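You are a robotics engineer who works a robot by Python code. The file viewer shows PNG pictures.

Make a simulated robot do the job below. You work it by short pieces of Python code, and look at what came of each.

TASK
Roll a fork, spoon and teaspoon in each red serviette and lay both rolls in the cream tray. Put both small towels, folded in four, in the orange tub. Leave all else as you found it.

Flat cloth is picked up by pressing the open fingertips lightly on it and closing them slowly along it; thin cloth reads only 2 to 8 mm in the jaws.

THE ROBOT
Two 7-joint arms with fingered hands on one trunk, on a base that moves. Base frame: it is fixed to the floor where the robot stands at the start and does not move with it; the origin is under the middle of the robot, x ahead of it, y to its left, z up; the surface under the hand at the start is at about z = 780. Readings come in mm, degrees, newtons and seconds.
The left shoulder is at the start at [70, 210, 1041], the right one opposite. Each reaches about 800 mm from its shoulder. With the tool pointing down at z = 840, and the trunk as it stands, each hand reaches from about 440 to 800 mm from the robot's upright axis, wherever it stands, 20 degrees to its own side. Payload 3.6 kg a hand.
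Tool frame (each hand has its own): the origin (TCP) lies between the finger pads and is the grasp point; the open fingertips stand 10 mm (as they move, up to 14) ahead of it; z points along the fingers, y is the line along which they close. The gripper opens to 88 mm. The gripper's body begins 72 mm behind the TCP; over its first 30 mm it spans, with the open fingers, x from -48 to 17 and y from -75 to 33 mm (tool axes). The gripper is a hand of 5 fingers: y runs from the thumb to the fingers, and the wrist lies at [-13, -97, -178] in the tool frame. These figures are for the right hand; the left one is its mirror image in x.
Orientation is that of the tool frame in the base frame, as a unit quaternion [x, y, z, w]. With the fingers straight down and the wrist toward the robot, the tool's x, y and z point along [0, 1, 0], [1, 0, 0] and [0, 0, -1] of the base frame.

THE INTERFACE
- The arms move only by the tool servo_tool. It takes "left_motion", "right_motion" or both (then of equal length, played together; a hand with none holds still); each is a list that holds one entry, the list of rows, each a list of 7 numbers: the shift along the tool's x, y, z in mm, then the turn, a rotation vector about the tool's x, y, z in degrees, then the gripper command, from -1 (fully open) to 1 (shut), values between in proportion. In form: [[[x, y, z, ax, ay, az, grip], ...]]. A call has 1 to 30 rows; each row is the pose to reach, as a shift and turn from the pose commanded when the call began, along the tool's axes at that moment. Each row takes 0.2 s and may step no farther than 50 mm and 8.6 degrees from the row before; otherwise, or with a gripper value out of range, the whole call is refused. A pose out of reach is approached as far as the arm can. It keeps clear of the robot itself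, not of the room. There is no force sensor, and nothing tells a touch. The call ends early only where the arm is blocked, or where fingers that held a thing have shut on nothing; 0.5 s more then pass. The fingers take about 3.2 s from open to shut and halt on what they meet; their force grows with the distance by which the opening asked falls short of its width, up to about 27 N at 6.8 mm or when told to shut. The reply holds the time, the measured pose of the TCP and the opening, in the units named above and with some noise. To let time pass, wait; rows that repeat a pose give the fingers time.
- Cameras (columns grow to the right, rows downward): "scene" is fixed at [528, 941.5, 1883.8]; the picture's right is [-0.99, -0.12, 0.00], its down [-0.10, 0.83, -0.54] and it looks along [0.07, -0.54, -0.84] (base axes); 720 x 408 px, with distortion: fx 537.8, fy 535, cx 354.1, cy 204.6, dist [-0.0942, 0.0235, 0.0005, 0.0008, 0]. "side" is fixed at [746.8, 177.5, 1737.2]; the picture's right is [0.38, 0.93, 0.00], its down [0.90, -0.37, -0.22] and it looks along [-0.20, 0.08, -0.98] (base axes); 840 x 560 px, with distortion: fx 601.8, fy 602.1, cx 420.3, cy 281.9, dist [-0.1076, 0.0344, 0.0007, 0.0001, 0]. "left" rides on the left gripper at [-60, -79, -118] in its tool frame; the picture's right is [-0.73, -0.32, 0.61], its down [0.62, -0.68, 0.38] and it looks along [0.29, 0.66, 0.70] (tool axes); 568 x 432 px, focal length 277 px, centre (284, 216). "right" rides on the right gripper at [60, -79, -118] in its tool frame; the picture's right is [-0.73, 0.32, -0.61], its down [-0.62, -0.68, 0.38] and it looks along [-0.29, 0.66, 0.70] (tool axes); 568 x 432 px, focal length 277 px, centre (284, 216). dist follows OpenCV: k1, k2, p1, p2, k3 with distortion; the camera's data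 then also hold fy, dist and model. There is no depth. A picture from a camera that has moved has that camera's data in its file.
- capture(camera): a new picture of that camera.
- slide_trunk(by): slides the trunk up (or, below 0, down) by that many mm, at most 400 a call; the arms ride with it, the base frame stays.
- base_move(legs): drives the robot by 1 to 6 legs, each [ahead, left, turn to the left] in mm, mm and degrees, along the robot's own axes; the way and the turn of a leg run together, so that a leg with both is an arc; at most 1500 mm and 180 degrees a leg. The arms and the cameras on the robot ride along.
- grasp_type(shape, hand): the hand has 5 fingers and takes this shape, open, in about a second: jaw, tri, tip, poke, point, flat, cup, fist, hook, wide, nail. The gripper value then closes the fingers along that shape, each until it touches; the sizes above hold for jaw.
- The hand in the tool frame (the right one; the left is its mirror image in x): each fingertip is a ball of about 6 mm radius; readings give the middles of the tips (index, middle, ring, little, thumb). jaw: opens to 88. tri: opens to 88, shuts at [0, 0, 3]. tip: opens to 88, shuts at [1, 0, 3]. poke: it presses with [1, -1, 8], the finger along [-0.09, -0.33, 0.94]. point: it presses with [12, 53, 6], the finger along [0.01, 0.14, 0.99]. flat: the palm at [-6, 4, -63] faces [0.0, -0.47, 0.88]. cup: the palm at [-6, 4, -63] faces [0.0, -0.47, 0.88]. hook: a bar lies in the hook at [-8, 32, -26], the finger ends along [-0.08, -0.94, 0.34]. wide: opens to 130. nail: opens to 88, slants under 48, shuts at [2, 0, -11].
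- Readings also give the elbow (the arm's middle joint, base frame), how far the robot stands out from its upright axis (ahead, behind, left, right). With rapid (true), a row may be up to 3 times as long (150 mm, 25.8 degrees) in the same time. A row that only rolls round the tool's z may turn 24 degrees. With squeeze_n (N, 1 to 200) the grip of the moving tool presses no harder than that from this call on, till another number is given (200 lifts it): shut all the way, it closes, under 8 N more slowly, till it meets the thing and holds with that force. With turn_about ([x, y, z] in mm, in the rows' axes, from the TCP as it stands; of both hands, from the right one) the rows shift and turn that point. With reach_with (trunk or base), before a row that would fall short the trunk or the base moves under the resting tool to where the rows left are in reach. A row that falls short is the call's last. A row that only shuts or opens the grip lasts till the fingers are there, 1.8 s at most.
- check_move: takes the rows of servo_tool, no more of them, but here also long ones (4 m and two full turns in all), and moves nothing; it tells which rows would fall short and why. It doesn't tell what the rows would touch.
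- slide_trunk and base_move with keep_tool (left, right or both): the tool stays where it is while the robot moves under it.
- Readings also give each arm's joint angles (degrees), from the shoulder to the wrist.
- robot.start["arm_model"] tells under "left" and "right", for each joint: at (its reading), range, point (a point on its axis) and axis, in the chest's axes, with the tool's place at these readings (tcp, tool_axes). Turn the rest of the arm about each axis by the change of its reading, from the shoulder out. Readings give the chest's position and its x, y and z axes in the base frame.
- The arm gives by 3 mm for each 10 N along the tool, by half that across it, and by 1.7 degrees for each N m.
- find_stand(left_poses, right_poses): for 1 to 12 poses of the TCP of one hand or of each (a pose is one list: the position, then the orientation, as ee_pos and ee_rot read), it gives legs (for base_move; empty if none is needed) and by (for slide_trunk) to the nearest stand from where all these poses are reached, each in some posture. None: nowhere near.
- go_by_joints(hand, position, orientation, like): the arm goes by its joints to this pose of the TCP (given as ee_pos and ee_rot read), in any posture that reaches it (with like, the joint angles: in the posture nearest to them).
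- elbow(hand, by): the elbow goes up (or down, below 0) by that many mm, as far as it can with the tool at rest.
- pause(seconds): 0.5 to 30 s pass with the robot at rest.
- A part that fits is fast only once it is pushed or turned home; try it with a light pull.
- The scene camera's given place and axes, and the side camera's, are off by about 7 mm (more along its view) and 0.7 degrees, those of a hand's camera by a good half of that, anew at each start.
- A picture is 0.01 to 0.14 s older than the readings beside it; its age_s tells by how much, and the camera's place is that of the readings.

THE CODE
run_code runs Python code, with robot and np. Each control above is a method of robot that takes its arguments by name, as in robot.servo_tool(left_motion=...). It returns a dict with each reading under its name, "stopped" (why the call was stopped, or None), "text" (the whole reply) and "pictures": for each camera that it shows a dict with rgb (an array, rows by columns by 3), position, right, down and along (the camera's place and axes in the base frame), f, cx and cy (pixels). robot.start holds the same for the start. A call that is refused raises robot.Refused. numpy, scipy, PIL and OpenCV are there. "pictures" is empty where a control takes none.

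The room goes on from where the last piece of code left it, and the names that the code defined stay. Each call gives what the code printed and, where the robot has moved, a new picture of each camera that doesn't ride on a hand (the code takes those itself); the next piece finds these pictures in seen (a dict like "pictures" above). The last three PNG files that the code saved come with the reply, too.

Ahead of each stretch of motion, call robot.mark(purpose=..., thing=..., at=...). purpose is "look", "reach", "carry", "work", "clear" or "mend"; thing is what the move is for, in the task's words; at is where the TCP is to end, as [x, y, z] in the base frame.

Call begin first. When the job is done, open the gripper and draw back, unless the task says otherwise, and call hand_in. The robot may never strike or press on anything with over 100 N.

Request:
begin()

```text
The code runs in /workdir/runs/start0.
time_s: 0.0
left_ee_pos: [371.8, 430.7, 955.9]
left_ee_rot: [0.707, 0.707, 0.0, -0.001]
left_grip_width: 87.7
left_shape: jaw
left_fingertips: [[-4.8, 49.5, 1.9], [9.0, 48.9, 2.2], [23.0, 49.8, 0.1], [36.5, 47.8, -15.6], [-0.1, -49.4, 0.1]]
left_joint angles: [38.6, 125.5, -39.1, 126.4, 104.9, -42.3, 16.4]
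left_elbow: [-14.0, 471.0, 1182.0]
right_ee_pos: [467.5, 75.9, 956.7]
right_ee_rot: [0.708, 0.707, -0.001, -0.001]
right_grip_width: 87.7
right_shape: jaw
right_fingertips: [[5.3, 49.3, 2.4], [-9.2, 49.9, 2.6], [-23.3, 49.8, -0.1], [-35.4, 47.6, -15.7], [-0.3, -50.1, 1.0]]
right_joint angles: [131.4, 4.3, -113.4, 103.8, 88.9, -66.6, 98.9]
right_elbow: [309.0, -207.0, 1236.0]
trunk travel left (down, up): [-577.0, 363.0]
robot x, y, heading: [0.1, 0.1, 0.0]
stands out: [530.0, 270.0, 540.0, 280.0]
chest position: [1.8, 1.8, 1040.6]
chest axes: [[1.0, 0.0, -0.0017], [0.0, 1.0, -0.0017], [0.0017, 0.0017, 1.0]]
at 0 s; pictures: scene, side
```

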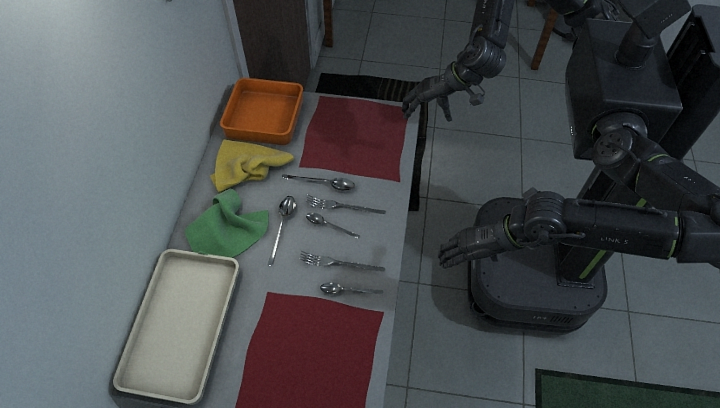

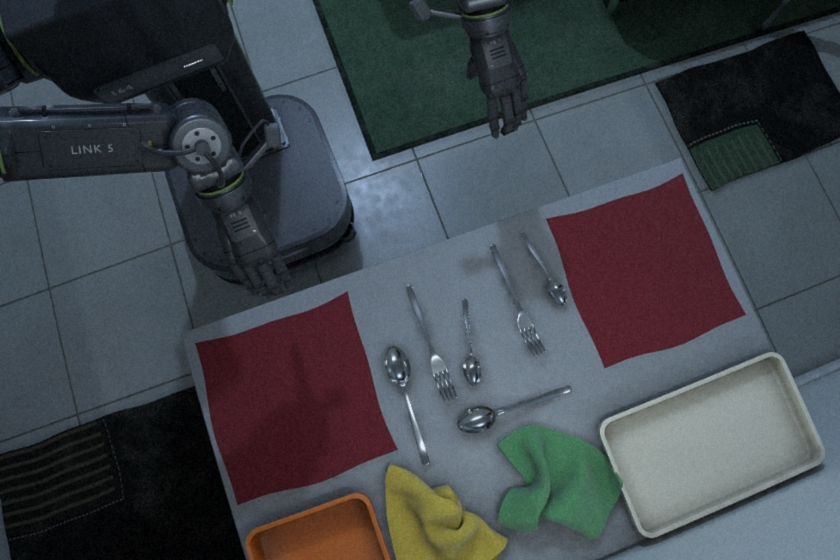

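```python
import numpy as np, cv2, json
from PIL import Image
print(robot.start.keys())
for k,v in robot.start.items():
    if k not in ('pictures','text'): print(k, v)
for k,p in robot.start['pictures'].items():
    print(k, {a:(b if a!='rgb' else b.shape) for a,b in p.items()})
print([m for m in dir(robot) if not m.startswith('_')])
```

```text
dict_keys(['stopped', 'text', 'time_s', 'left_ee_pos', 'left_ee_rot', 'left_grip_width', 'left_shape', 'left_fingertips', 'left_joint angles', 'left_elbow', 'right_ee_pos', 'right_ee_rot', 'right_grip_width', 'right_shape', 'right_fingertips', 'right_joint angles', 'right_elbow', 'trunk travel left (down, up)', 'robot x, y, heading', 'stands out', 'chest position', 'chest axes', 'pictures', 'arm_model'])
stopped None
time_s 0.0
left_ee_pos [371.8, 430.7, 955.9]
left_ee_rot [0.707, 0.707, 0.0, -0.001]
left_grip_width 87.7
left_shape jaw
left_fingertips [[-4.8, 49.5, 1.9], [9.0, 48.9, 2.2], [23.0, 49.8, 0.1], [36.5, 47.8, -15.6], [-0.1, -49.4, 0.1]]
left_joint angles [38.6, 125.5, -39.1, 126.4, 104.9, -42.3, 16.4]
left_elbow [-14.0, 471.0, 1182.0]
right_ee_pos [467.5, 75.9, 956.7]
right_ee_rot [0.708, 0.707, -0.001, -0.001]
right_grip_width 87.7
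right_shape jaw
right_fingertips [[5.3, 49.3, 2.4], [-9.2, 49.9, 2.6], [-23.3, 49.8, -0.1], [-35.4, 47.6, -15.7], [-0.3, -50.1, 1.0]]
right_joint angles [131.4, 4.3, -113.4, 103.8, 88.9, -66.6, 98.9]
right_elbow [309.0, -207.0, 1236.0]
trunk travel left (down, up) [-577.0, 363.0]
robot x, y, heading [0.1, 0.1, 0.0]
stands out [530.0, 270.0, 540.0, 280.0]
chest position [1.8, 1.8, 1040.6]
chest axes [[1.0, 0.0, -0.0017], [0.0, 1.0, -0.0017], [0.0017, 0.0017, 1.0]]
arm_model {'left': {'at': [38.6, 125.48, -39.11, 126.42, 104.89, -42.29, 16.36], 'range': [[-66.0, 170.0], [-23.0, 147.0], [-147.0, 147.0], [2.0, 144.0], [-164.0, 164.0], [-81.0, 81.0], [-172.0, 172.0]], 'point': [[68.2, 140.6, 0.5], [68.2, 208.5, 0.6], [34.8, 283.4, 42.4], [-16.2, 468.7, 142.5], [80.9, 476.5, 135.8], [271.3, 439.2, 95.9], [304.4, 439.4, 52.1]], 'axis': [[0.0, -1.0, -0.0017], [0.7804, -0.0011, 0.6253], [0.3629, -0.8136, -0.4543], [-0.0972, 0.4519, -0.8868], [-0.9612, 0.1886, 0.2014], [-0.2246, -0.9588, -0.1742], [-0.6033, -0.0036, 0.7975]], 'slides': [False, False, False, False, False, False, False], 'tcp': [368.5, 427.4, -81.8], 'tool_axes': [[-0.0001, 1.0, 0.0045], [1.0, 0.0001, 0.0018], [0.0018, 0.0045, -1.0]]}, 'right': {'at': [131.43, 4.28, -113.41, 103.76, 88.88, -66.56, 98.94], 'range': [[-66.0, 170.0], [-23.0, 147.0], [-147.0, 147.0], [2.0, 144.0], [-164.0, 164.0], [-81.0, 81.0], [-172.0, 172.0]], 'point': [[68.2, -144.1, 0.0], [68.2, -212.1, -0.1], [136.9, -219.1, 60.7], [306.4, -208.7, 195.4], [341.6, -119.9, 175.0], [367.0, 59.7, 95.7], [400.1, 59.8, 51.8]], 'axis': [[0.0, -1.0, -0.0017], [0.663, 0.0013, -0.7486], [0.7465, -0.0758, 0.661], [-0.5862, 0.395, 0.7073], [0.1281, 0.9073, -0.4005], [0.7884, 0.1518, 0.5961], [0.603, 0.0012, -0.7977]], 'slides': [False, False, False, False, False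, False, False], 'tcp': [464.1, 72.7, -81.9], 'tool_axes': [[0.0021, 1.0, 0.0031], [1.0, -0.0021, 0.0015], [0.0015, 0.0031, -1.0]]}}
scene {'position': array([ 528. ,  941.5, 1883.8]), 'right': array([-0.9926, -0.1211,  0.    ]), 'down': array([-0.1016,  0.8329, -0.544 ]), 'along': array([ 0.0659, -0.54  , -0.8391]), 'f': 537.8, 'cx': 354.1, 'cy': 204.6, 'fy': 535.0, 'dist': array([-0.0942,  0.0235,  0.0005,  0.0008,  0.    ]), 'model': 'radial', 'age_s': 0.107, 'rgb': (408, 720, 3)}
right {'position': array([ 388.3,  135.7, 1075. ]), 'right': array([ 0.3224, -0.7272,  0.606 ]), 'down': array([-0.683, -0.622, -0.383]), 'along': array([ 0.6554, -0.2905, -0.6972]), 'f': 276.6, 'cx': 284.0, 'cy': 216.0, 'age_s': 0.022, 'rgb': (432, 568, 3)}
left {'position': array([ 291.5,  369.8, 1075.3]), 'right': array([-0.3234, -0.7247, -0.6085]), 'down': array([-0.6818,  0.6243, -0.3812]), 'along': array([ 0.6561,  0.2916, -0.696 ]), 'f': 276.6, 'cx': 284.0, 'cy': 216.0, 'age_s': 0.029, 'rgb': (432, 568, 3)}
side {'position': array([ 746.8,  177.5, 1737.2]), 'right': array([0.38 , 0.925, 0.   ]), 'down': array([ 0.9031, -0.3709, -0.2165]), 'along': array([-0.2002,  0.0823, -0.9763]), 'f': 601.8, 'cx': 420.3, 'cy': 281.9, 'fy': 602.1, 'dist': array([-1.076e-01,  3.440e-02,  7.000e-04,  1.000e-04,  0.000e+00]), 'model': 'radial', 'age_s': 0.083, 'rgb': (560, 840, 3)}
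['Refused', 'start']
at 0 s; pictures: none, as the robot has not moved
```

```python
from scipy.spatial.transform import Rotation as Rot
def camR(p): return np.array([p['right'],p['down'],p['along']],float)
def camK(p): return np.array([[p['f'],0,p['cx']],[0,p.get('fy',p['f']),p['cy']],[0,0,1.]])
def camD(p): return np.array(p['dist'],float) if 'dist' in p else np.zeros(5)
def proj(p,P):
    P=np.atleast_2d(np.array(P,float)); X=(P-np.array(p['position']))@camR(p).T
    x=X[:,0]/X[:,2]; y=X[:,1]/X[:,2]; k1,k2,p1,p2,k3=camD(p); r2=x*x+y*y
    rad=1+k1*r2+k2*r2*r2+k3*r2**3
    xd=x*rad+2*p1*x*y+p2*(r2+2*x*x); yd=y*rad+p1*(r2+2*y*y)+2*p2*x*y
    K=camK(p); uv=np.c_[K[0,0]*xd+K[0,2],K[1,1]*yd+K[1,2]]
    uv[X[:,2]<=1]=-1e4
    return uv
def ray(p,uv):
    uv=np.atleast_2d(np.array(uv,float))
    n=cv2.undistortPointsIter(uv.reshape(-1,1,2),camK(p),camD(p),None,None,(3,50,1e-9)).reshape(-1,2)
    d=np.c_[n,np.ones(len(n))]@camR(p)
    return d/np.linalg.norm(d,axis=1,keepdims=True)
def bp(p,uv,z=780.):
    d=ray(p,uv); o=np.array(p['position']); t=(z-o[2])/d[:,2]
    return o+d*t[:,None]
def tri(pairs):
    A=np.zeros((3,3));b=np.zeros(3)
    for p,uv in pairs:
        d=ray(p,uv)[0];M=np.eye(3)-np.outer(d,d);A+=M;b+=M@np.array(p['position'])
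    X=np.linalg.solve(A,b)
    return X,[np.linalg.norm(np.cross(X-np.array(p['position']),ray(p,uv)[0])) for p,uv in pairs]
def ortho(p,x0=380,x1=1050,y0=-300,y1=750,z=780.,s=1.0,grid=50,gain=1.5):
    # picture: up = +x, left = +y
    W=int((y1-y0)*s);H=int((x1-x0)*s)
    ys=y1-(np.arange(W))/s; xs=x1-(np.arange(H))/s
    Y,X=np.meshgrid(ys,xs)
    uv=proj(p,np.c_[X.ravel(),Y.ravel(),np.full(X.size,z)]).astype(np.float32)
    im=cv2.remap(p['rgb'],uv[:,0].reshape(H,W),uv[:,1].reshape(H,W),cv2.INTER_CUBIC)
    im=np.clip(im.astype(float)*gain,0,255).astype(np.uint8)
    if grid:
        ov=im.copy()
        for x in range(int(np.ceil(x0/grid))*grid,int(x1)+1,grid):
            r=int(round((x1-x)*s)); cv2.line(ov,(0,r),(W,r),(0,255,255),1)
        for y in range(int(np.ceil(y0/grid))*grid,int(y1)+1,grid):
            c=int(round((y1-y)*s)); cv2.line(ov,(c,0),(c,H),(0,255,255),1)
        im=cv2.addWeighted(ov,0.25,im,0.75,0)
        for x in range(int(np.ceil(x0/grid))*grid,int(x1)+1,grid):
            r=int(round((x1-x)*s)); cv2.putText(im,str(x),(2,r-2),0,0.4,(255,255,0),1)
        for y in range(int(np.ceil(y0/grid))*grid,int(y1)+1,grid):
            c=int(round((y1-y)*s)); cv2.putText(im,str(y),(c+2,12),0,0.4,(255,255,0),1)
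    return im
def save(im,name): Image.fromarray(im).save(name)
def up(im,k=2,gain=1.4): return np.clip(cv2.resize(im,None,fx=k,fy=k,interpolation=cv2.INTER_CUBIC)*float(gain),0,255).astype(np.uint8)
P0=robot.start['pictures']
save(ortho(P0['side'],s=1.3),'o_side.png'); save(ortho(P0['scene'],s=1.3),'o_scene.png')
save(np.hstack([up(P0['left']['rgb'],1.4),up(P0['right']['rgb'],1.4)]),'hands.png')
```

```text
at 0 s; pictures: o_side.png, o_scene.png, hands.png
```

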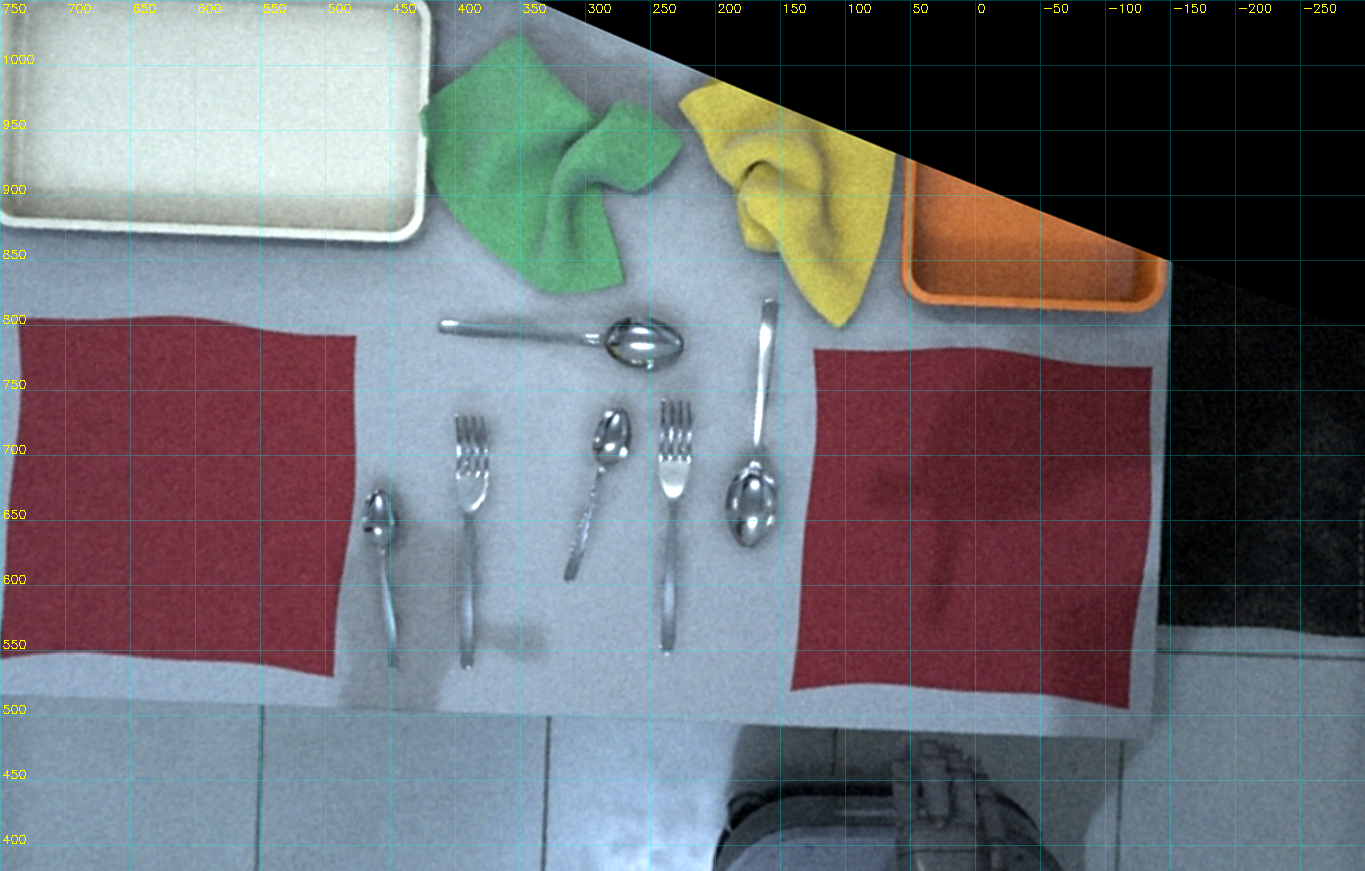

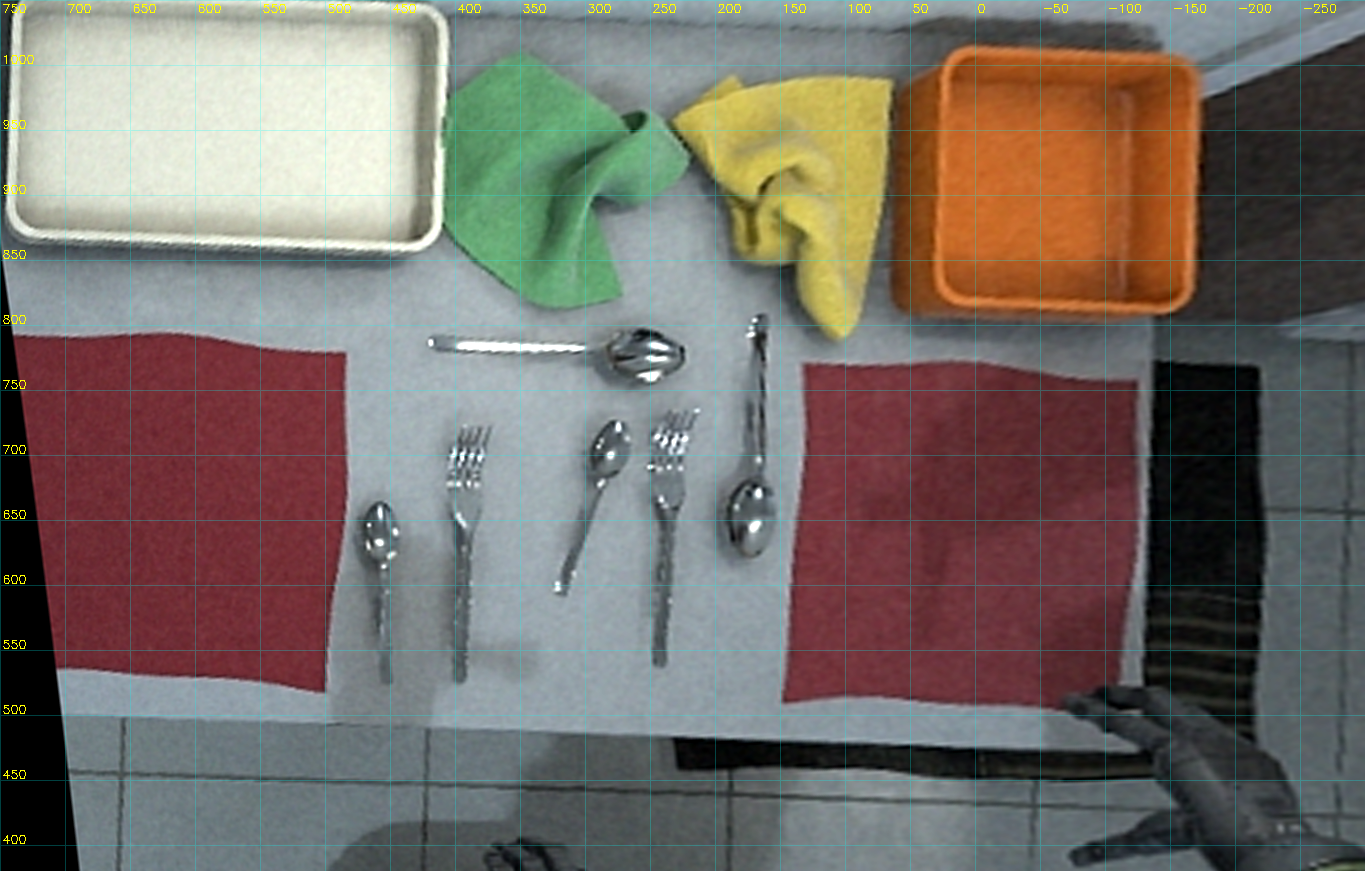

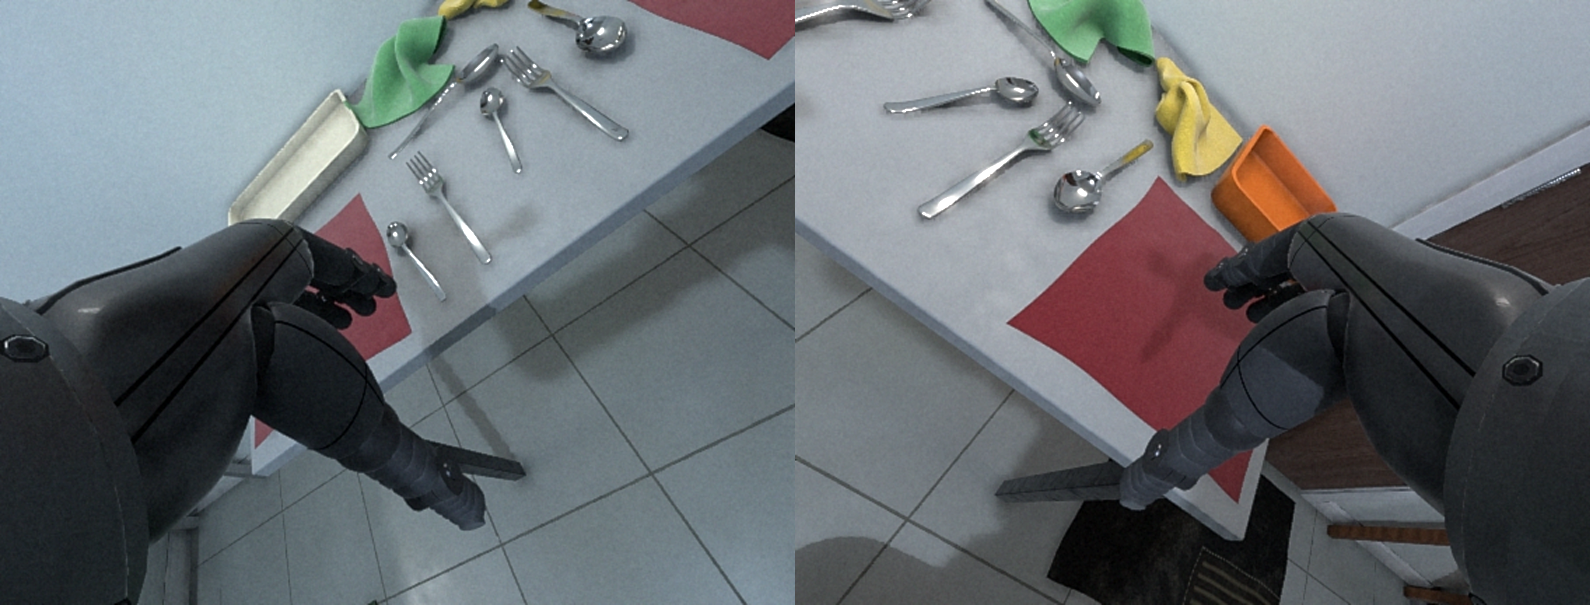

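```python
import time
def cap(cam,n=4):
    ims=[];ps=[]
    for i in range(n):
        r=robot.capture(camera=cam); p=r['pictures'][cam]; ims.append(p['rgb'].astype(float)); ps.append(p)
    q=dict(ps[-1]); q['rgb']=np.clip(np.mean(ims,0),0,255).astype(np.uint8)
    for k in ('position','right','down','along'): q[k]=np.mean([p[k] for p in ps],0)
    global last_cap; last_cap=r
    return q
t=time.time()
A={c:cap(c,6) for c in ('scene','side','left','right')}
print(time.time()-t, last_cap.keys(), last_cap['text'])
def crop(p,u0,v0,u1,v1,k=4,gain=1.4,tick=10):
    im=up(p['rgb'][v0:v1,u0:u1],k,gain)
    for u in range(int(np.ceil(u0/tick))*tick,u1,tick):
        c=int((u-u0+0.5)*k); cv2.line(im,(c,0),(c,6),(255,255,0),1)
        if u%(tick*2)==0: cv2.putText(im,str(u),(c-10,18),0,0.35,(255,255,0),1)
    for v in range(int(np.ceil(v0/tick))*tick,v1,tick):
        c=int((v-v0+0.5)*k); cv2.line(im,(0,c),(6,c),(255,255,0),1)
        if v%(tick*2)==0: cv2.putText(im,str(v),(8,c+4),0,0.35,(255,255,0),1)
    return im
save(crop(A['side'],340,210,660,560,4),'a.png')
save(crop(A['scene'],170,70,420,320,5),'b.png')
save(crop(A['left'],220,0,568,250,4,1.2),'c.png')
```

```text
14.265885829925537 dict_keys(['stopped', 'text', 'taken', 'pictures']) taken
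at 0 s; pictures: a.png, b.png, c.png
```

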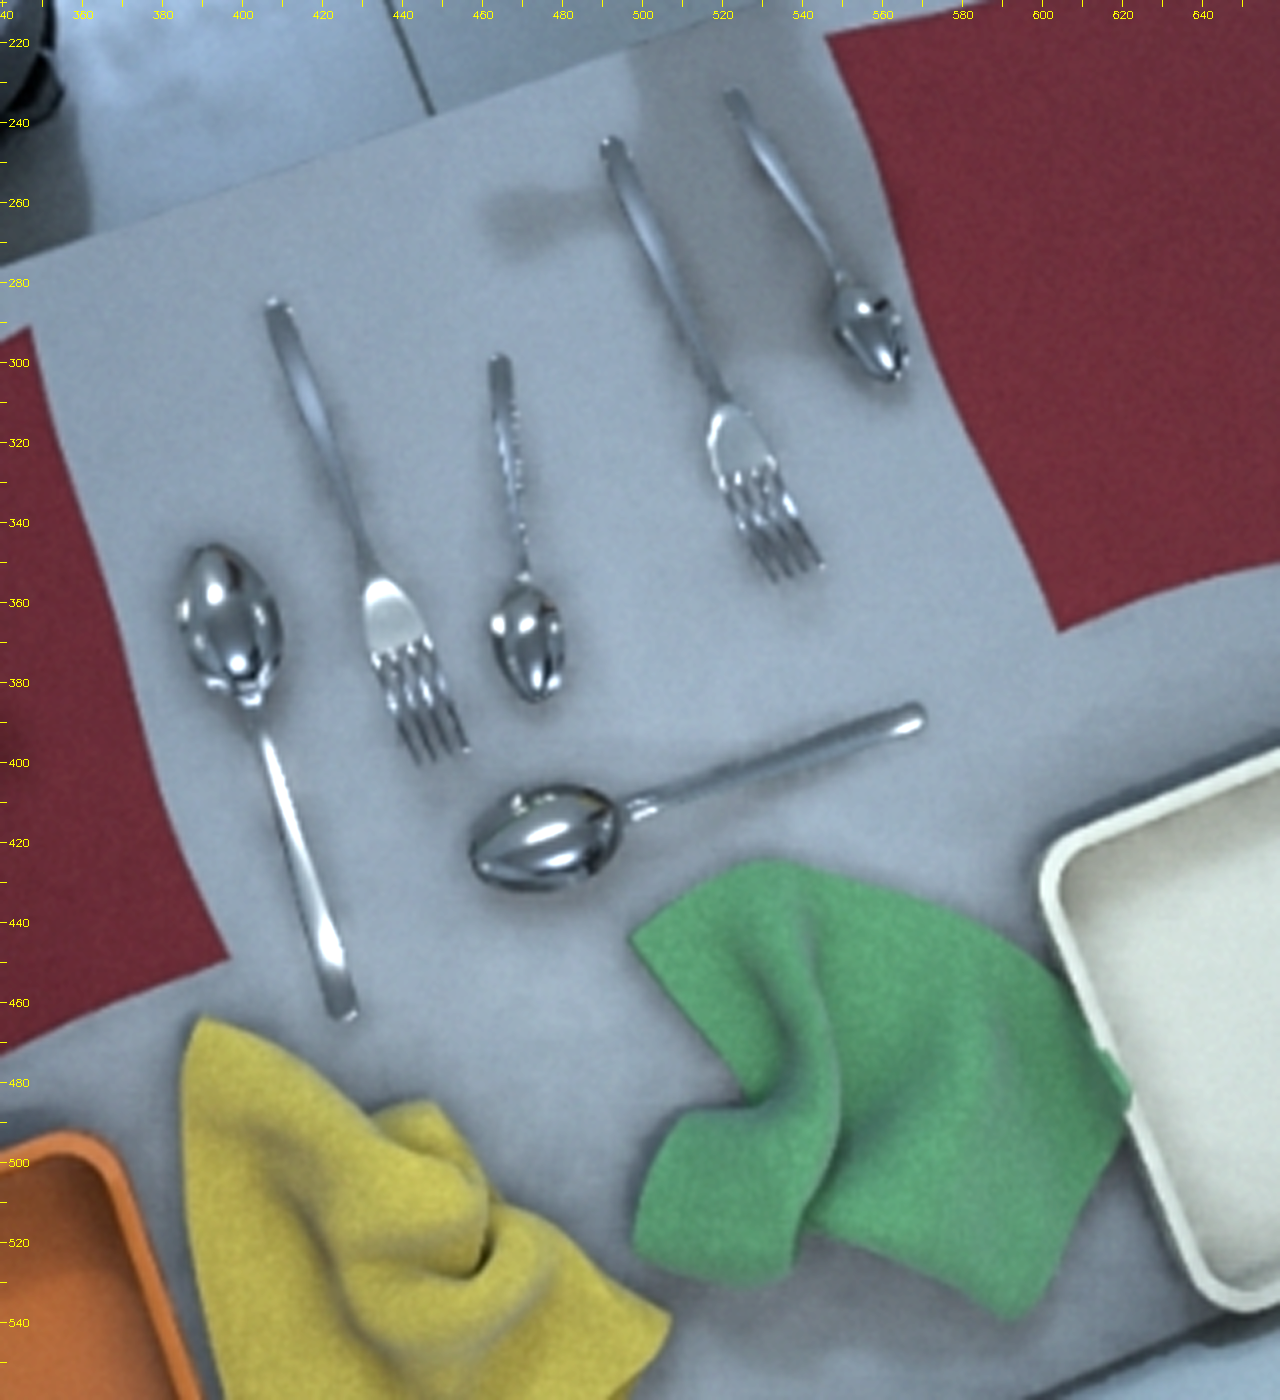

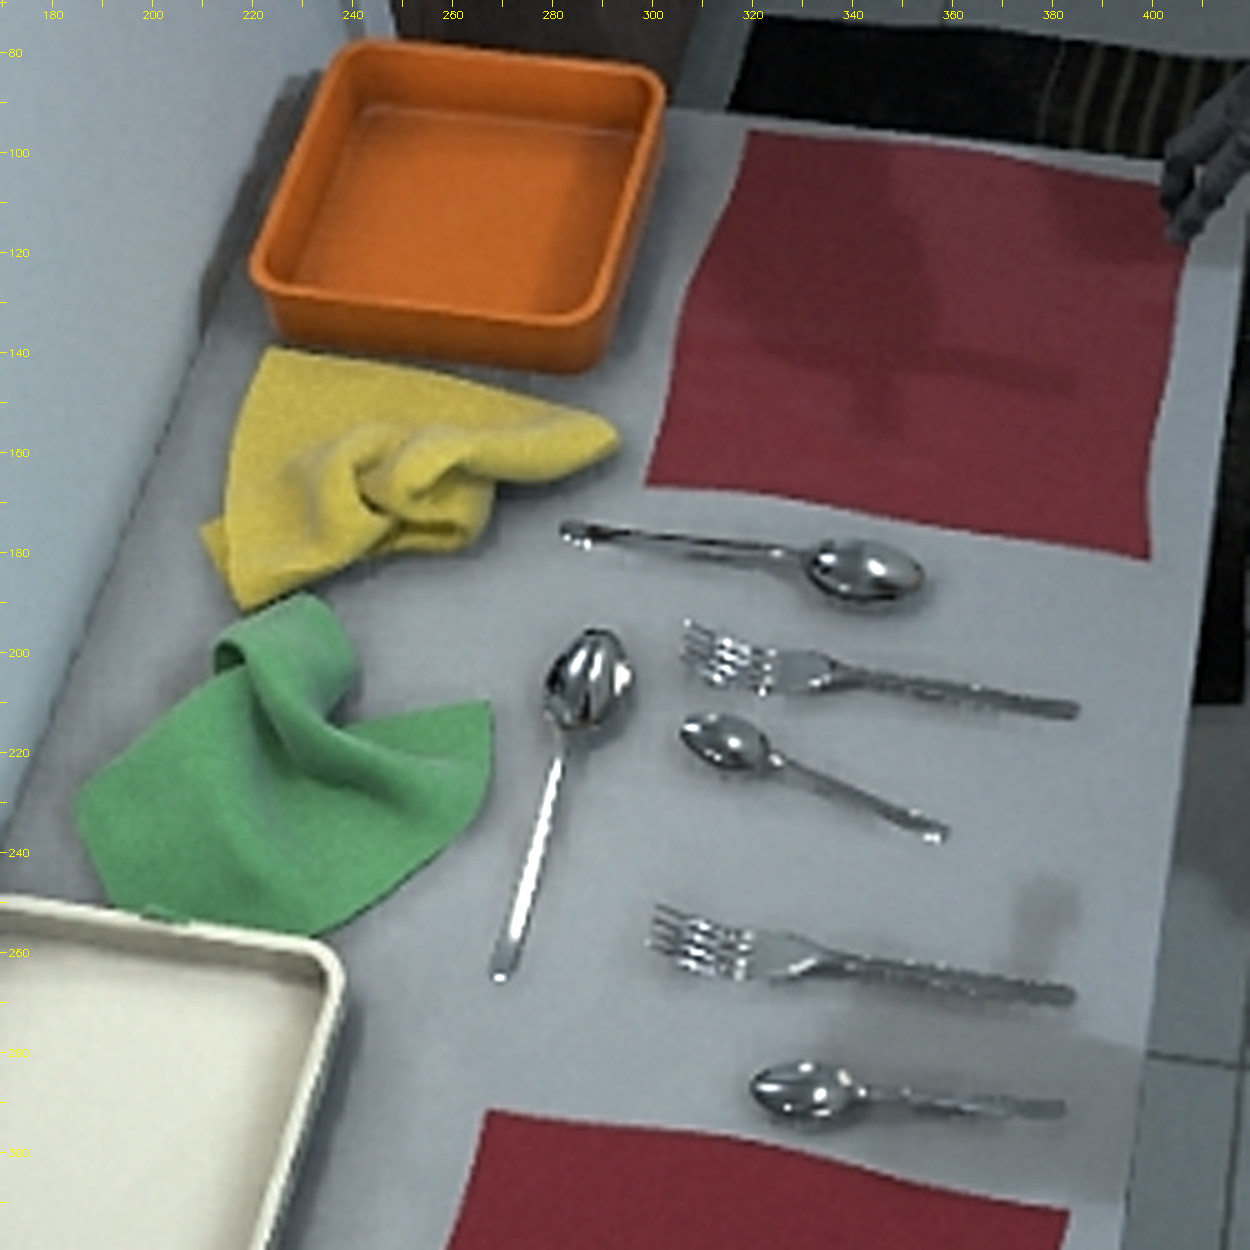

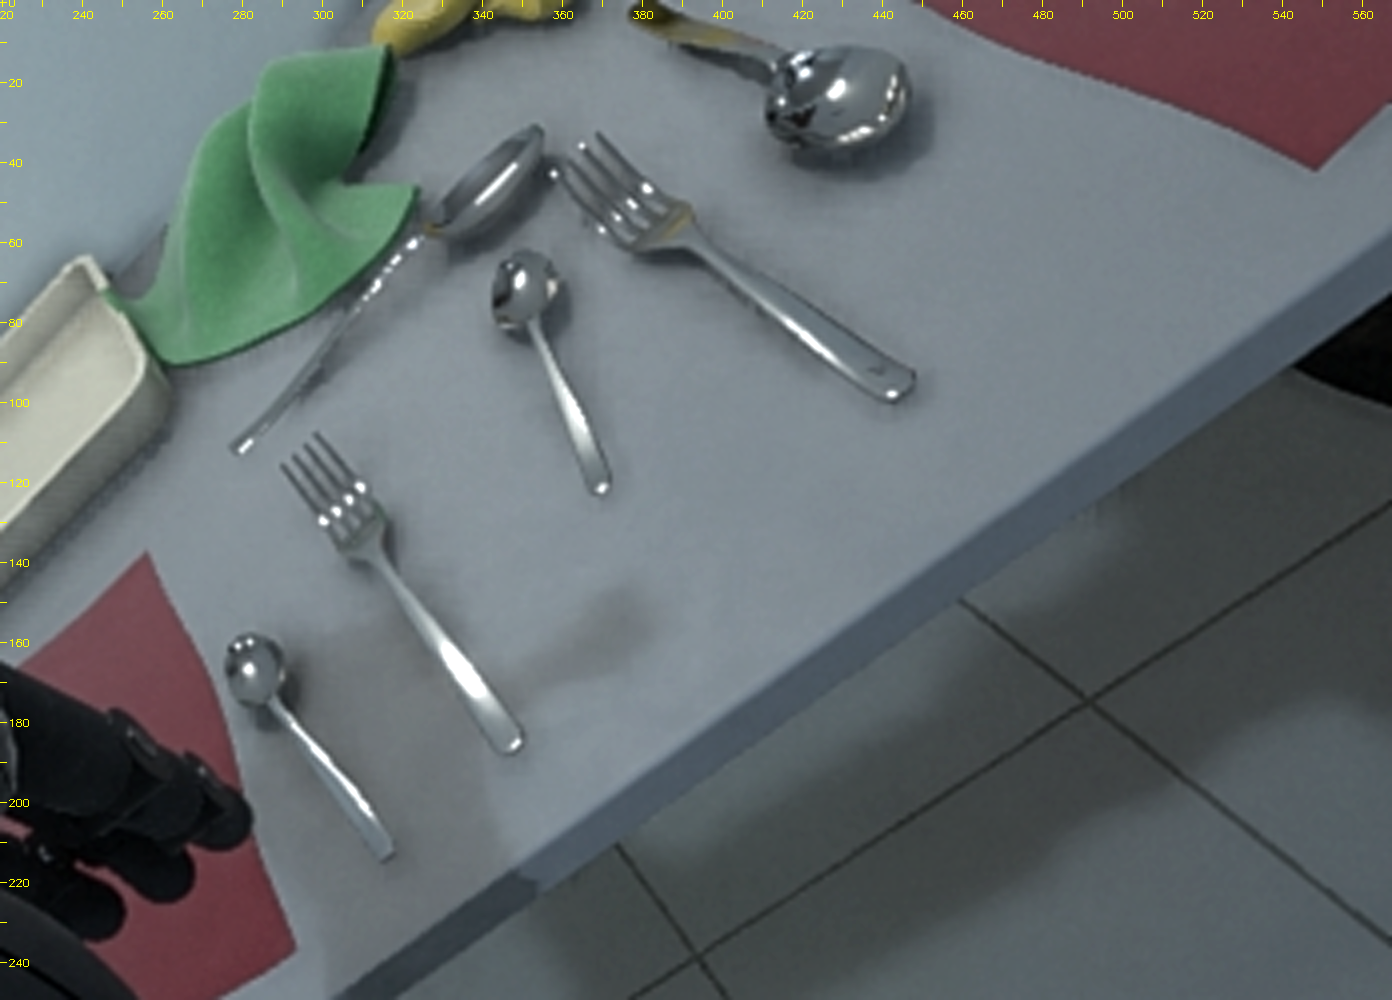

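```python
save(crop(A['right'],0,0,400,250,4,1.2),'a.png')
def redness(rgb):
    f=rgb.astype(float); return (f[...,0]-0.5*(f[...,1]+f[...,2]))/(f.sum(2)+10)
def corner(p,uv,r=9,fn=redness):
    k=8; u,v=int(round(uv[0])),int(round(uv[1]))
    u0,v0=max(u-r,0),max(v-r,0)
    sub=p['rgb'][v0:v+r+1,u0:u+r+1].astype(np.float32)
    g=(sub[...,0]-0.5*(sub[...,1]+sub[...,2])).astype(np.float32)
    G=cv2.resize(g,None,fx=k,fy=k,interpolation=cv2.INTER_CUBIC)
    th=0.5*(np.percentile(G,8)+np.percentile(G,92))
    cs,_=cv2.findContours((G>th).astype(np.uint8),cv2.RETR_EXTERNAL,cv2.CHAIN_APPROX_NONE)
    c=max(cs,key=len)[:,0,:].astype(float)
    ok=(c[:,0]>1)&(c[:,1]>1)&(c[:,0]<G.shape[1]-2)&(c[:,1]<G.shape[0]-2)
    i=np.where(~ok)[0][0]; c=np.roll(c,-i,0); ok=np.roll(ok,-i); c=c[ok]
    a,b=c[0],c[-1]; n=np.array([-(b-a)[1],(b-a)[0]]); n/=np.linalg.norm(n)
    j=np.argmax(np.abs((c-a)@n)); L=[]
    for seg in (c[:max(j-10,2)],c[j+10:]):
        m=seg.mean(0); d=np.linalg.svd(seg-m)[2][0]; L.append((m,d))
    t=np.linalg.solve(np.c_[L[0][1],-L[1][1]],L[1][0]-L[0][0]); q=L[0][0]+t[0]*L[0][1]
    return np.round((q+0.5)/k-0.5+[u0,v0],2)
obs={}
g={'R_nl':{'side':(347,291),'scene':(399,181),'left':(548,42),'right':(151,231)},
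   'R_fl':{'side':(397,449),'scene':(299,166),'right':(260,126)},
   'R_nr':{'side':(195,342),'right':(316,360)},
   'R_fr':{'side':(237,504),'scene':(319,96)},
   'L_nr':{'side':(546,218),'scene':(383,312),'left':(293,237)},
   'L_fr':{'side':(604,367),'scene':(267,292),'left':(256,137)},
   'L_nl':{'side':(683,173),'left':(182,319)},
   'L_fl':{'side':(746,315)}}
for n,d in g.items():
    obs[n]={}
    for c,uv in d.items():
        try:
            q=corner(A[c],uv); obs[n][c]=q; print(n,c,uv,q,np.round(bp(A[c],q,781)[0],1))
        except Exception as e: print(n,c,e)
    if len(obs[n])>1: print('   tri',tri([(A[c],q) for c,q in obs[n].items()]))
```

```text
R_nl side (347, 291) [346.85 291.08] [519.5 141.9 781. ]
R_nl scene (399, 181) [400.05 181.92] [508.2 150.  781. ]
R_nl left (548, 42) [548.42  42.02] [511.5 144.7 781. ]
R_nl right (151, 231) [150.67 230.24] [523.7 143.9 781. ]
   tri (array([515.9720127 , 143.71641092, 778.67531386]), [np.float64(3.453750688184362), np.float64(8.69572995625985), np.float64(2.6962809760559234), np.float64(8.026421594483814)])
R_fl side (397, 449) [397.19 449.08] [781.7 124.7 781. ]
R_fl scene (299, 166) [298.27 166.83] [770.9 133.9 781. ]
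R_fl right (260, 126) [259.42 124.77] [789.3 125.9 781. ]
   tri (array([778.09478436, 127.5626914 , 782.66281036]), [np.float64(4.494984061077542), np.float64(9.05248152971521), np.float64(5.452269785093796)])
R_nr side (195, 342) [194.8  342.67] [ 505.1 -117.4  781. ]
R_nr right (316, 360) [315.85 359.55] [ 508.6 -112.3  781. ]
   tri (array([ 507.16364031, -114.8297351 ,  781.51905954]), [np.float64(2.826907083392047), np.float64(2.8269070833919447)])
R_fr side (237, 504) [236.92 504.49] [ 767.5 -135.8  781. ]
R_fr scene (319, 96) [319.33  95.51] [ 757.2 -123.6  781. ]
   tri (array([ 764.90575633, -144.08587846,  758.61329148]), [np.float64(3.2500016356971977), np.float64(3.2500016356970516)])
L_nr side (546, 218) [545.69 218.33] [529.6 494.  781. ]
L_nr scene (383, 312) [383.71 311.53] [517.2 500.  781. ]
L_nr left (293, 237) [293.68 236.99] [525.4 493.5 781. ]
   tri (array([524.3068293 , 496.11760772, 776.78622608]), [np.float64(4.274679864167644), np.float64(7.459768839592268), np.float64(3.853684894688385)])
L_fr side (604, 367) [604.13 367.64] [791.7 476.3 781. ]
L_fr scene (267, 292) [266.77 291.35] [779.3 484.4 781. ]
L_fr left (256, 137) [256.18 137.03] [785.7 474.  781. ]
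   tri (array([787.62431383, 477.95055073, 775.8944201 ]), [np.float64(4.32336194324605), np.float64(7.810406652313097), np.float64(4.627787981491694)])
L_nl side (683, 173) [681.95 172.7 ] [543.6 752.6 781. ]
L_nl left (182, 319) [181.27 321.07] [539.1 751.7 781. ]
   tri (array([542.36016279, 755.71424391, 777.13360533]), [np.float64(0.7546923894211265), np.float64(0.754692389420986)])
L_fl side (746, 315) [745.6  314.16] [806.1 736.2 781. ]
at 0 s; pictures: a.png
```

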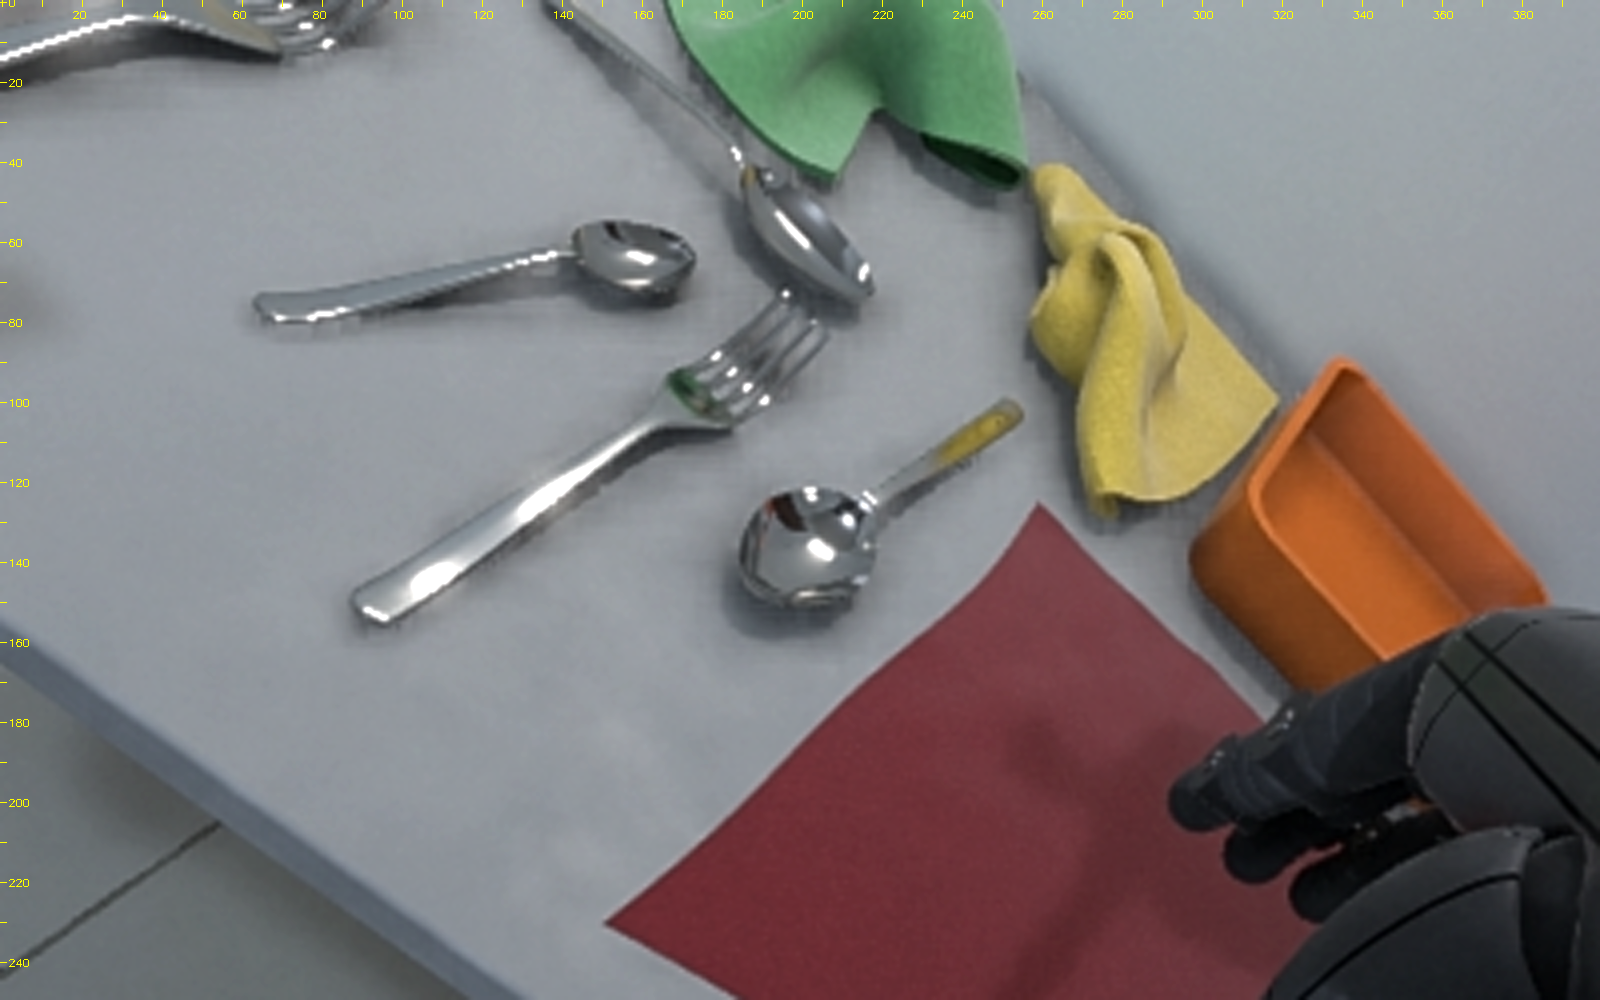

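```python
from scipy.optimize import least_squares
def cp(u0,v0,k): return lambda a,b: np.array([u0+a/k-0.5,v0+b/k-0.5])
s_=cp(340,210,4); c_=cp(170,70,5); l_=cp(220,0,4); r_=cp(0,0,4)
man={'f1e':{'side':s_(277,298),'scene':c_(1080,711),'left':l_(906,395),'right':r_(361,614)},
't1e':{'side':s_(500,354),'scene':c_(948,836),'left':l_(603,496),'right':r_(254,307)},
'f2e':{'side':s_(609,137),'scene':c_(1076,996),'left':l_(517,752)},
't2e':{'side':s_(731,89),'scene':c_(1067,1109),'left':l_(389,858)},
's2e':{'side':s_(927,713),'scene':c_(499,983),'left':l_(236,452)},
's1e':{'side':s_(346,1022),'scene':c_(559,531),'left':l_(630,10),'right':r_(1018,405)},
'gA':{'side':s_(628,936),'scene':c_(490,701),'left':l_(417,186),'right':r_(834,178)},
'yB':{'scene':c_(265,347),'right':r_(1279,400)}}
S0=robot.start
def toolT(S,h): return np.array(S[h+'_ee_pos'],float),Rot.from_quat(S[h+'_ee_rot']).as_matrix()
def tipsW(S,h):
    p,R=toolT(S,h); return p+np.array(S[h+'_fingertips'])@R.T
tipobs={'right':[r_(1198,800),r_(1254,852),r_(1320,890)],'left':[l_(218,818),l_(160,868),l_(90,908)]}
for h in tipobs: print(h,np.round(proj(A[h],tipsW(S0,h)),1).tolist(),tipobs[h])
CAMS=['scene','side','left','right']
def corr(p,d):
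    q=dict(p); R=camR(p); R2=Rot.from_rotvec(np.radians(d[3:])).as_matrix()@R
    q['position']=np.array(p['position'])+R.T@d[:3]; q['right'],q['down'],q['along']=R2; return q
allobs={**{k:v for k,v in obs.items() if len(v)>1},**man}
names=list(allobs)
X0=np.array([tri([(A[c],q) for c,q in allobs[n].items()])[0] for n in names])
def res(v):
    D={c:v[6*i:6*i+6] for i,c in enumerate(CAMS)}; zt=v[24]; X=v[25:].reshape(-1,3); out=[]
    C={c:corr(A[c],D[c]) for c in CAMS}
    for n,x in zip(names,X):
        for c,q in allobs[n].items(): out+=list((proj(C[c],x)[0]-q)/(0.35 if n in obs else 0.7))
        if n in obs: out.append((x[2]-zt)/0.4)
    for h in tipobs:
        T=tipsW(S0,h)
        for t,q in zip(T,tipobs[h]): out+=list((proj(C[h],t)[0]-q)/1.5)
    for c in CAMS:
        sp,sa=(4.5,0.45) if c in('scene','side') else (2.5,0.27)
        out+=list(D[c][:3]/np.array([sp,sp,sp*1.5]))+list(D[c][3:]/sa)
    out.append((zt-781)/4)
    return np.array(out)
sol=least_squares(res,np.r_[np.zeros(24),781,X0.ravel()],loss='soft_l1')
v=sol.x; DC={c:v[6*i:6*i+6] for i,c in enumerate(CAMS)}
print({c:np.round(d,2).tolist() for c,d in DC.items()},v[24],np.sqrt(np.mean(sol.fun**2)))
for n,x in zip(names,v[25:].reshape(-1,3)): print(n,np.round(x,1))
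cov=np.linalg.inv(sol.jac.T@sol.jac); print(np.round(np.sqrt(np.diag(cov))[24:34],1))
```

```text
right [[295.8, 204.7], [311.1, 217.7], [327.9, 229.0], [356.6, 234.2], [239.6, 362.0]] [array([299. , 199.5]), array([313. , 212.5]), array([329.5, 222. ])]
left [[270.9, 205.3], [257.2, 218.8], [240.8, 229.2], [210.9, 235.5], [326.5, 358.5]] [array([274., 204.]), array([259.5, 216.5]), array([242. , 226.5])]
{'scene': [-2.34, 0.69, 0.54, -0.23, 0.22, -0.32], 'side': [0.45, 0.51, 0.82, -0.21, 0.01, 0.12], 'left': [-1.62, 0.59, -0.04, 0.15, -0.0, 0.37], 'right': [-1.54, 3.18, -5.83, 0.33, 0.19, 0.53]} 779.0748178569313 0.522566448844855
R_nl [515.9 143.7 778.9]
R_fl [779.4 126.6 779.3]
R_nr [ 502.4 -116.4  779. ]
R_fr [ 765.5 -133.9  779. ]
L_nr [526.  496.2 779.3]
L_fr [788.6 478.6 779.1]
L_nl [538.7 756.  778.9]
f1e [544.7 238.9 780.2]
t1e [599.6 315.9 779.4]
f2e [532.5 393.2 780.4]
t2e [532.1 449.4 779.9]
s2e [796.5 415.3 778.4]
s1e [818.2 159.8 780.1]
gA [828.8 271.1 789. ]
yB [997.6  60.9 784.4]
[2.3 2.1 1.1 2.3 3.1 1.4 2.4 2.4 2.1 2.3]
at 0 s; pictures: none, as the robot has not moved
```

```python
def capc(cam,n=4): return corr(cap(cam,n),DC[cam])
B={c:corr(A[c],DC[c]) for c in CAMS}
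def T3(**k):
    X,e=tri([(B[c],q) for c,q in k.items()]); return np.round(X,1),np.round(e,1)
print('fork1 neck',T3(side=s_(370,562),scene=c_(840,676),left=l_(700,244),right=r_(652,428)))
print('fork1 tine R',T3(side=s_(469,752),left=l_(553,160),right=r_(785,291)))
print('fork1 tine L',T3(side=s_(420,766),left=l_(597,132),right=r_(829,333),scene=c_(684,621)))
print('spoon2 neck',T3(side=s_(625,812),scene=c_(571,733),left=l_(426,232),right=r_(745,168)))
print('spoon2 tip',T3(side=s_(471,862),scene=c_(603,630),left=l_(540,127),right=r_(872,295)))
print('spoon1 neck',T3(side=s_(250,702),scene=c_(803,557),left=l_(775,68),right=r_(865,502)))
print('spoon1 tip',T3(side=s_(210,544),scene=c_(924,578)))
print('tea1 neck',T3(side=s_(525,583),scene=c_(774,761),left=l_(533,320),right=r_(575,254)))
print('tea1 tip',T3(side=s_(538,703),scene=c_(681,731),right=r_(696,260),left=l_(520,251)))
print('fork2 neck',T3(side=s_(720,398),scene=c_(830,963),left=l_(381,560)))
print('tea2 neck',T3(side=s_(843,283),scene=c_(860,1097),left=l_(271,699)))
print('tea2 tip',T3(side=s_(895,382),scene=c_(751,1087)))
# vertical-plane views of pieces
def vplane(p,a,b,z0=770,z1=810,s=5,ext=15):
    a=np.array(a,float);b=np.array(b,float);L=np.linalg.norm(b-a);d=(b-a)/L
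    ts=np.arange(-ext,L+ext,1/s); zs=np.arange(z1,z0,-1/s); T,Z=np.meshgrid(ts,zs)
    P=np.c_[a[0]+d[0]*T.ravel(),a[1]+d[1]*T.ravel(),Z.ravel()]
    uv=proj(p,P).astype(np.float32)
    im=cv2.remap(p['rgb'],uv[:,0].reshape(T.shape),uv[:,1].reshape(T.shape),cv2.INTER_CUBIC)
    im=np.clip(im*1.3,0,255).astype(np.uint8)
    for z in range(int(z0),int(z1),10):
        r=int((z1-z)*s); cv2.line(im,(0,r),(25,r),(255,255,0),1); cv2.putText(im,str(z),(26,r),0,0.4,(255,255,0),1)
        im[min(r,im.shape[0]-1),::6]=(0,255,255)
    for t in range(0,int(L)+1,20): cv2.putText(im,str(t),(int((t+ext)*s),12),0,0.4,(255,255,0),1)
    return im
ims=[vplane(B['left'],(796.5,415.3),(781,228)),vplane(B['right'],(796.5,415.3),(781,228)),
     vplane(B['scene'],(544.7,238.9),(738,232)),vplane(B['right'],(544.7,238.9),(738,232)),vplane(B['left'],(544.7,238.9),(738,232)),
     vplane(B['right'],(599.6,315.9),(731,277))]
W=max(i.shape[1] for i in ims)
save(np.vstack([np.pad(i,((0,4),(0,W-i.shape[1]),(0,0))) for i in ims]),'a.png')
save(ortho(B['side'],x0=480,x1=880,y0=100,y1=520,z=785,s=3,grid=20),'b.png')
```

```text
fork1 neck (array([659.6, 233.9, 784.4]), array([2. , 3. , 1.9, 1. ]))
fork1 tine R (array([740.3, 240.6, 800.5]), array([1.1, 2.2, 2.4]))
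fork1 tine L (array([739.6, 221.2, 798.7]), array([0.7, 1. , 0.8, 1.7]))
spoon2 neck (array([785. , 287.2, 793.5]), array([1.1, 0.2, 1.5, 1.3]))
spoon2 tip (array([780.6, 226. , 793.7]), array([0.6, 0.6, 0.2, 0.8]))
spoon1 neck (array([690.8, 172.2, 794. ]), array([1.9, 1.4, 1.9, 0.7]))
spoon1 tip (array([628.2, 178.6, 794.8]), array([0.4, 0.4]))
tea1 neck (array([688.3, 287.8, 789.5]), array([0.8, 2. , 0.7, 0.8]))
tea1 tip (array([734.4, 272. , 785.1]), array([2.5, 2.7, 1.1, 4. ]))
fork2 neck (array([648.4, 390.1, 784.4]), array([2. , 2.6, 1.1]))
tea2 neck (array([625.3, 456.2, 788.4]), array([1.5, 2.3, 1.2]))
tea2 tip (array([671.8, 457.9, 787.9]), array([0.1, 0.1]))
at 0 s; pictures: a.png, b.png
```

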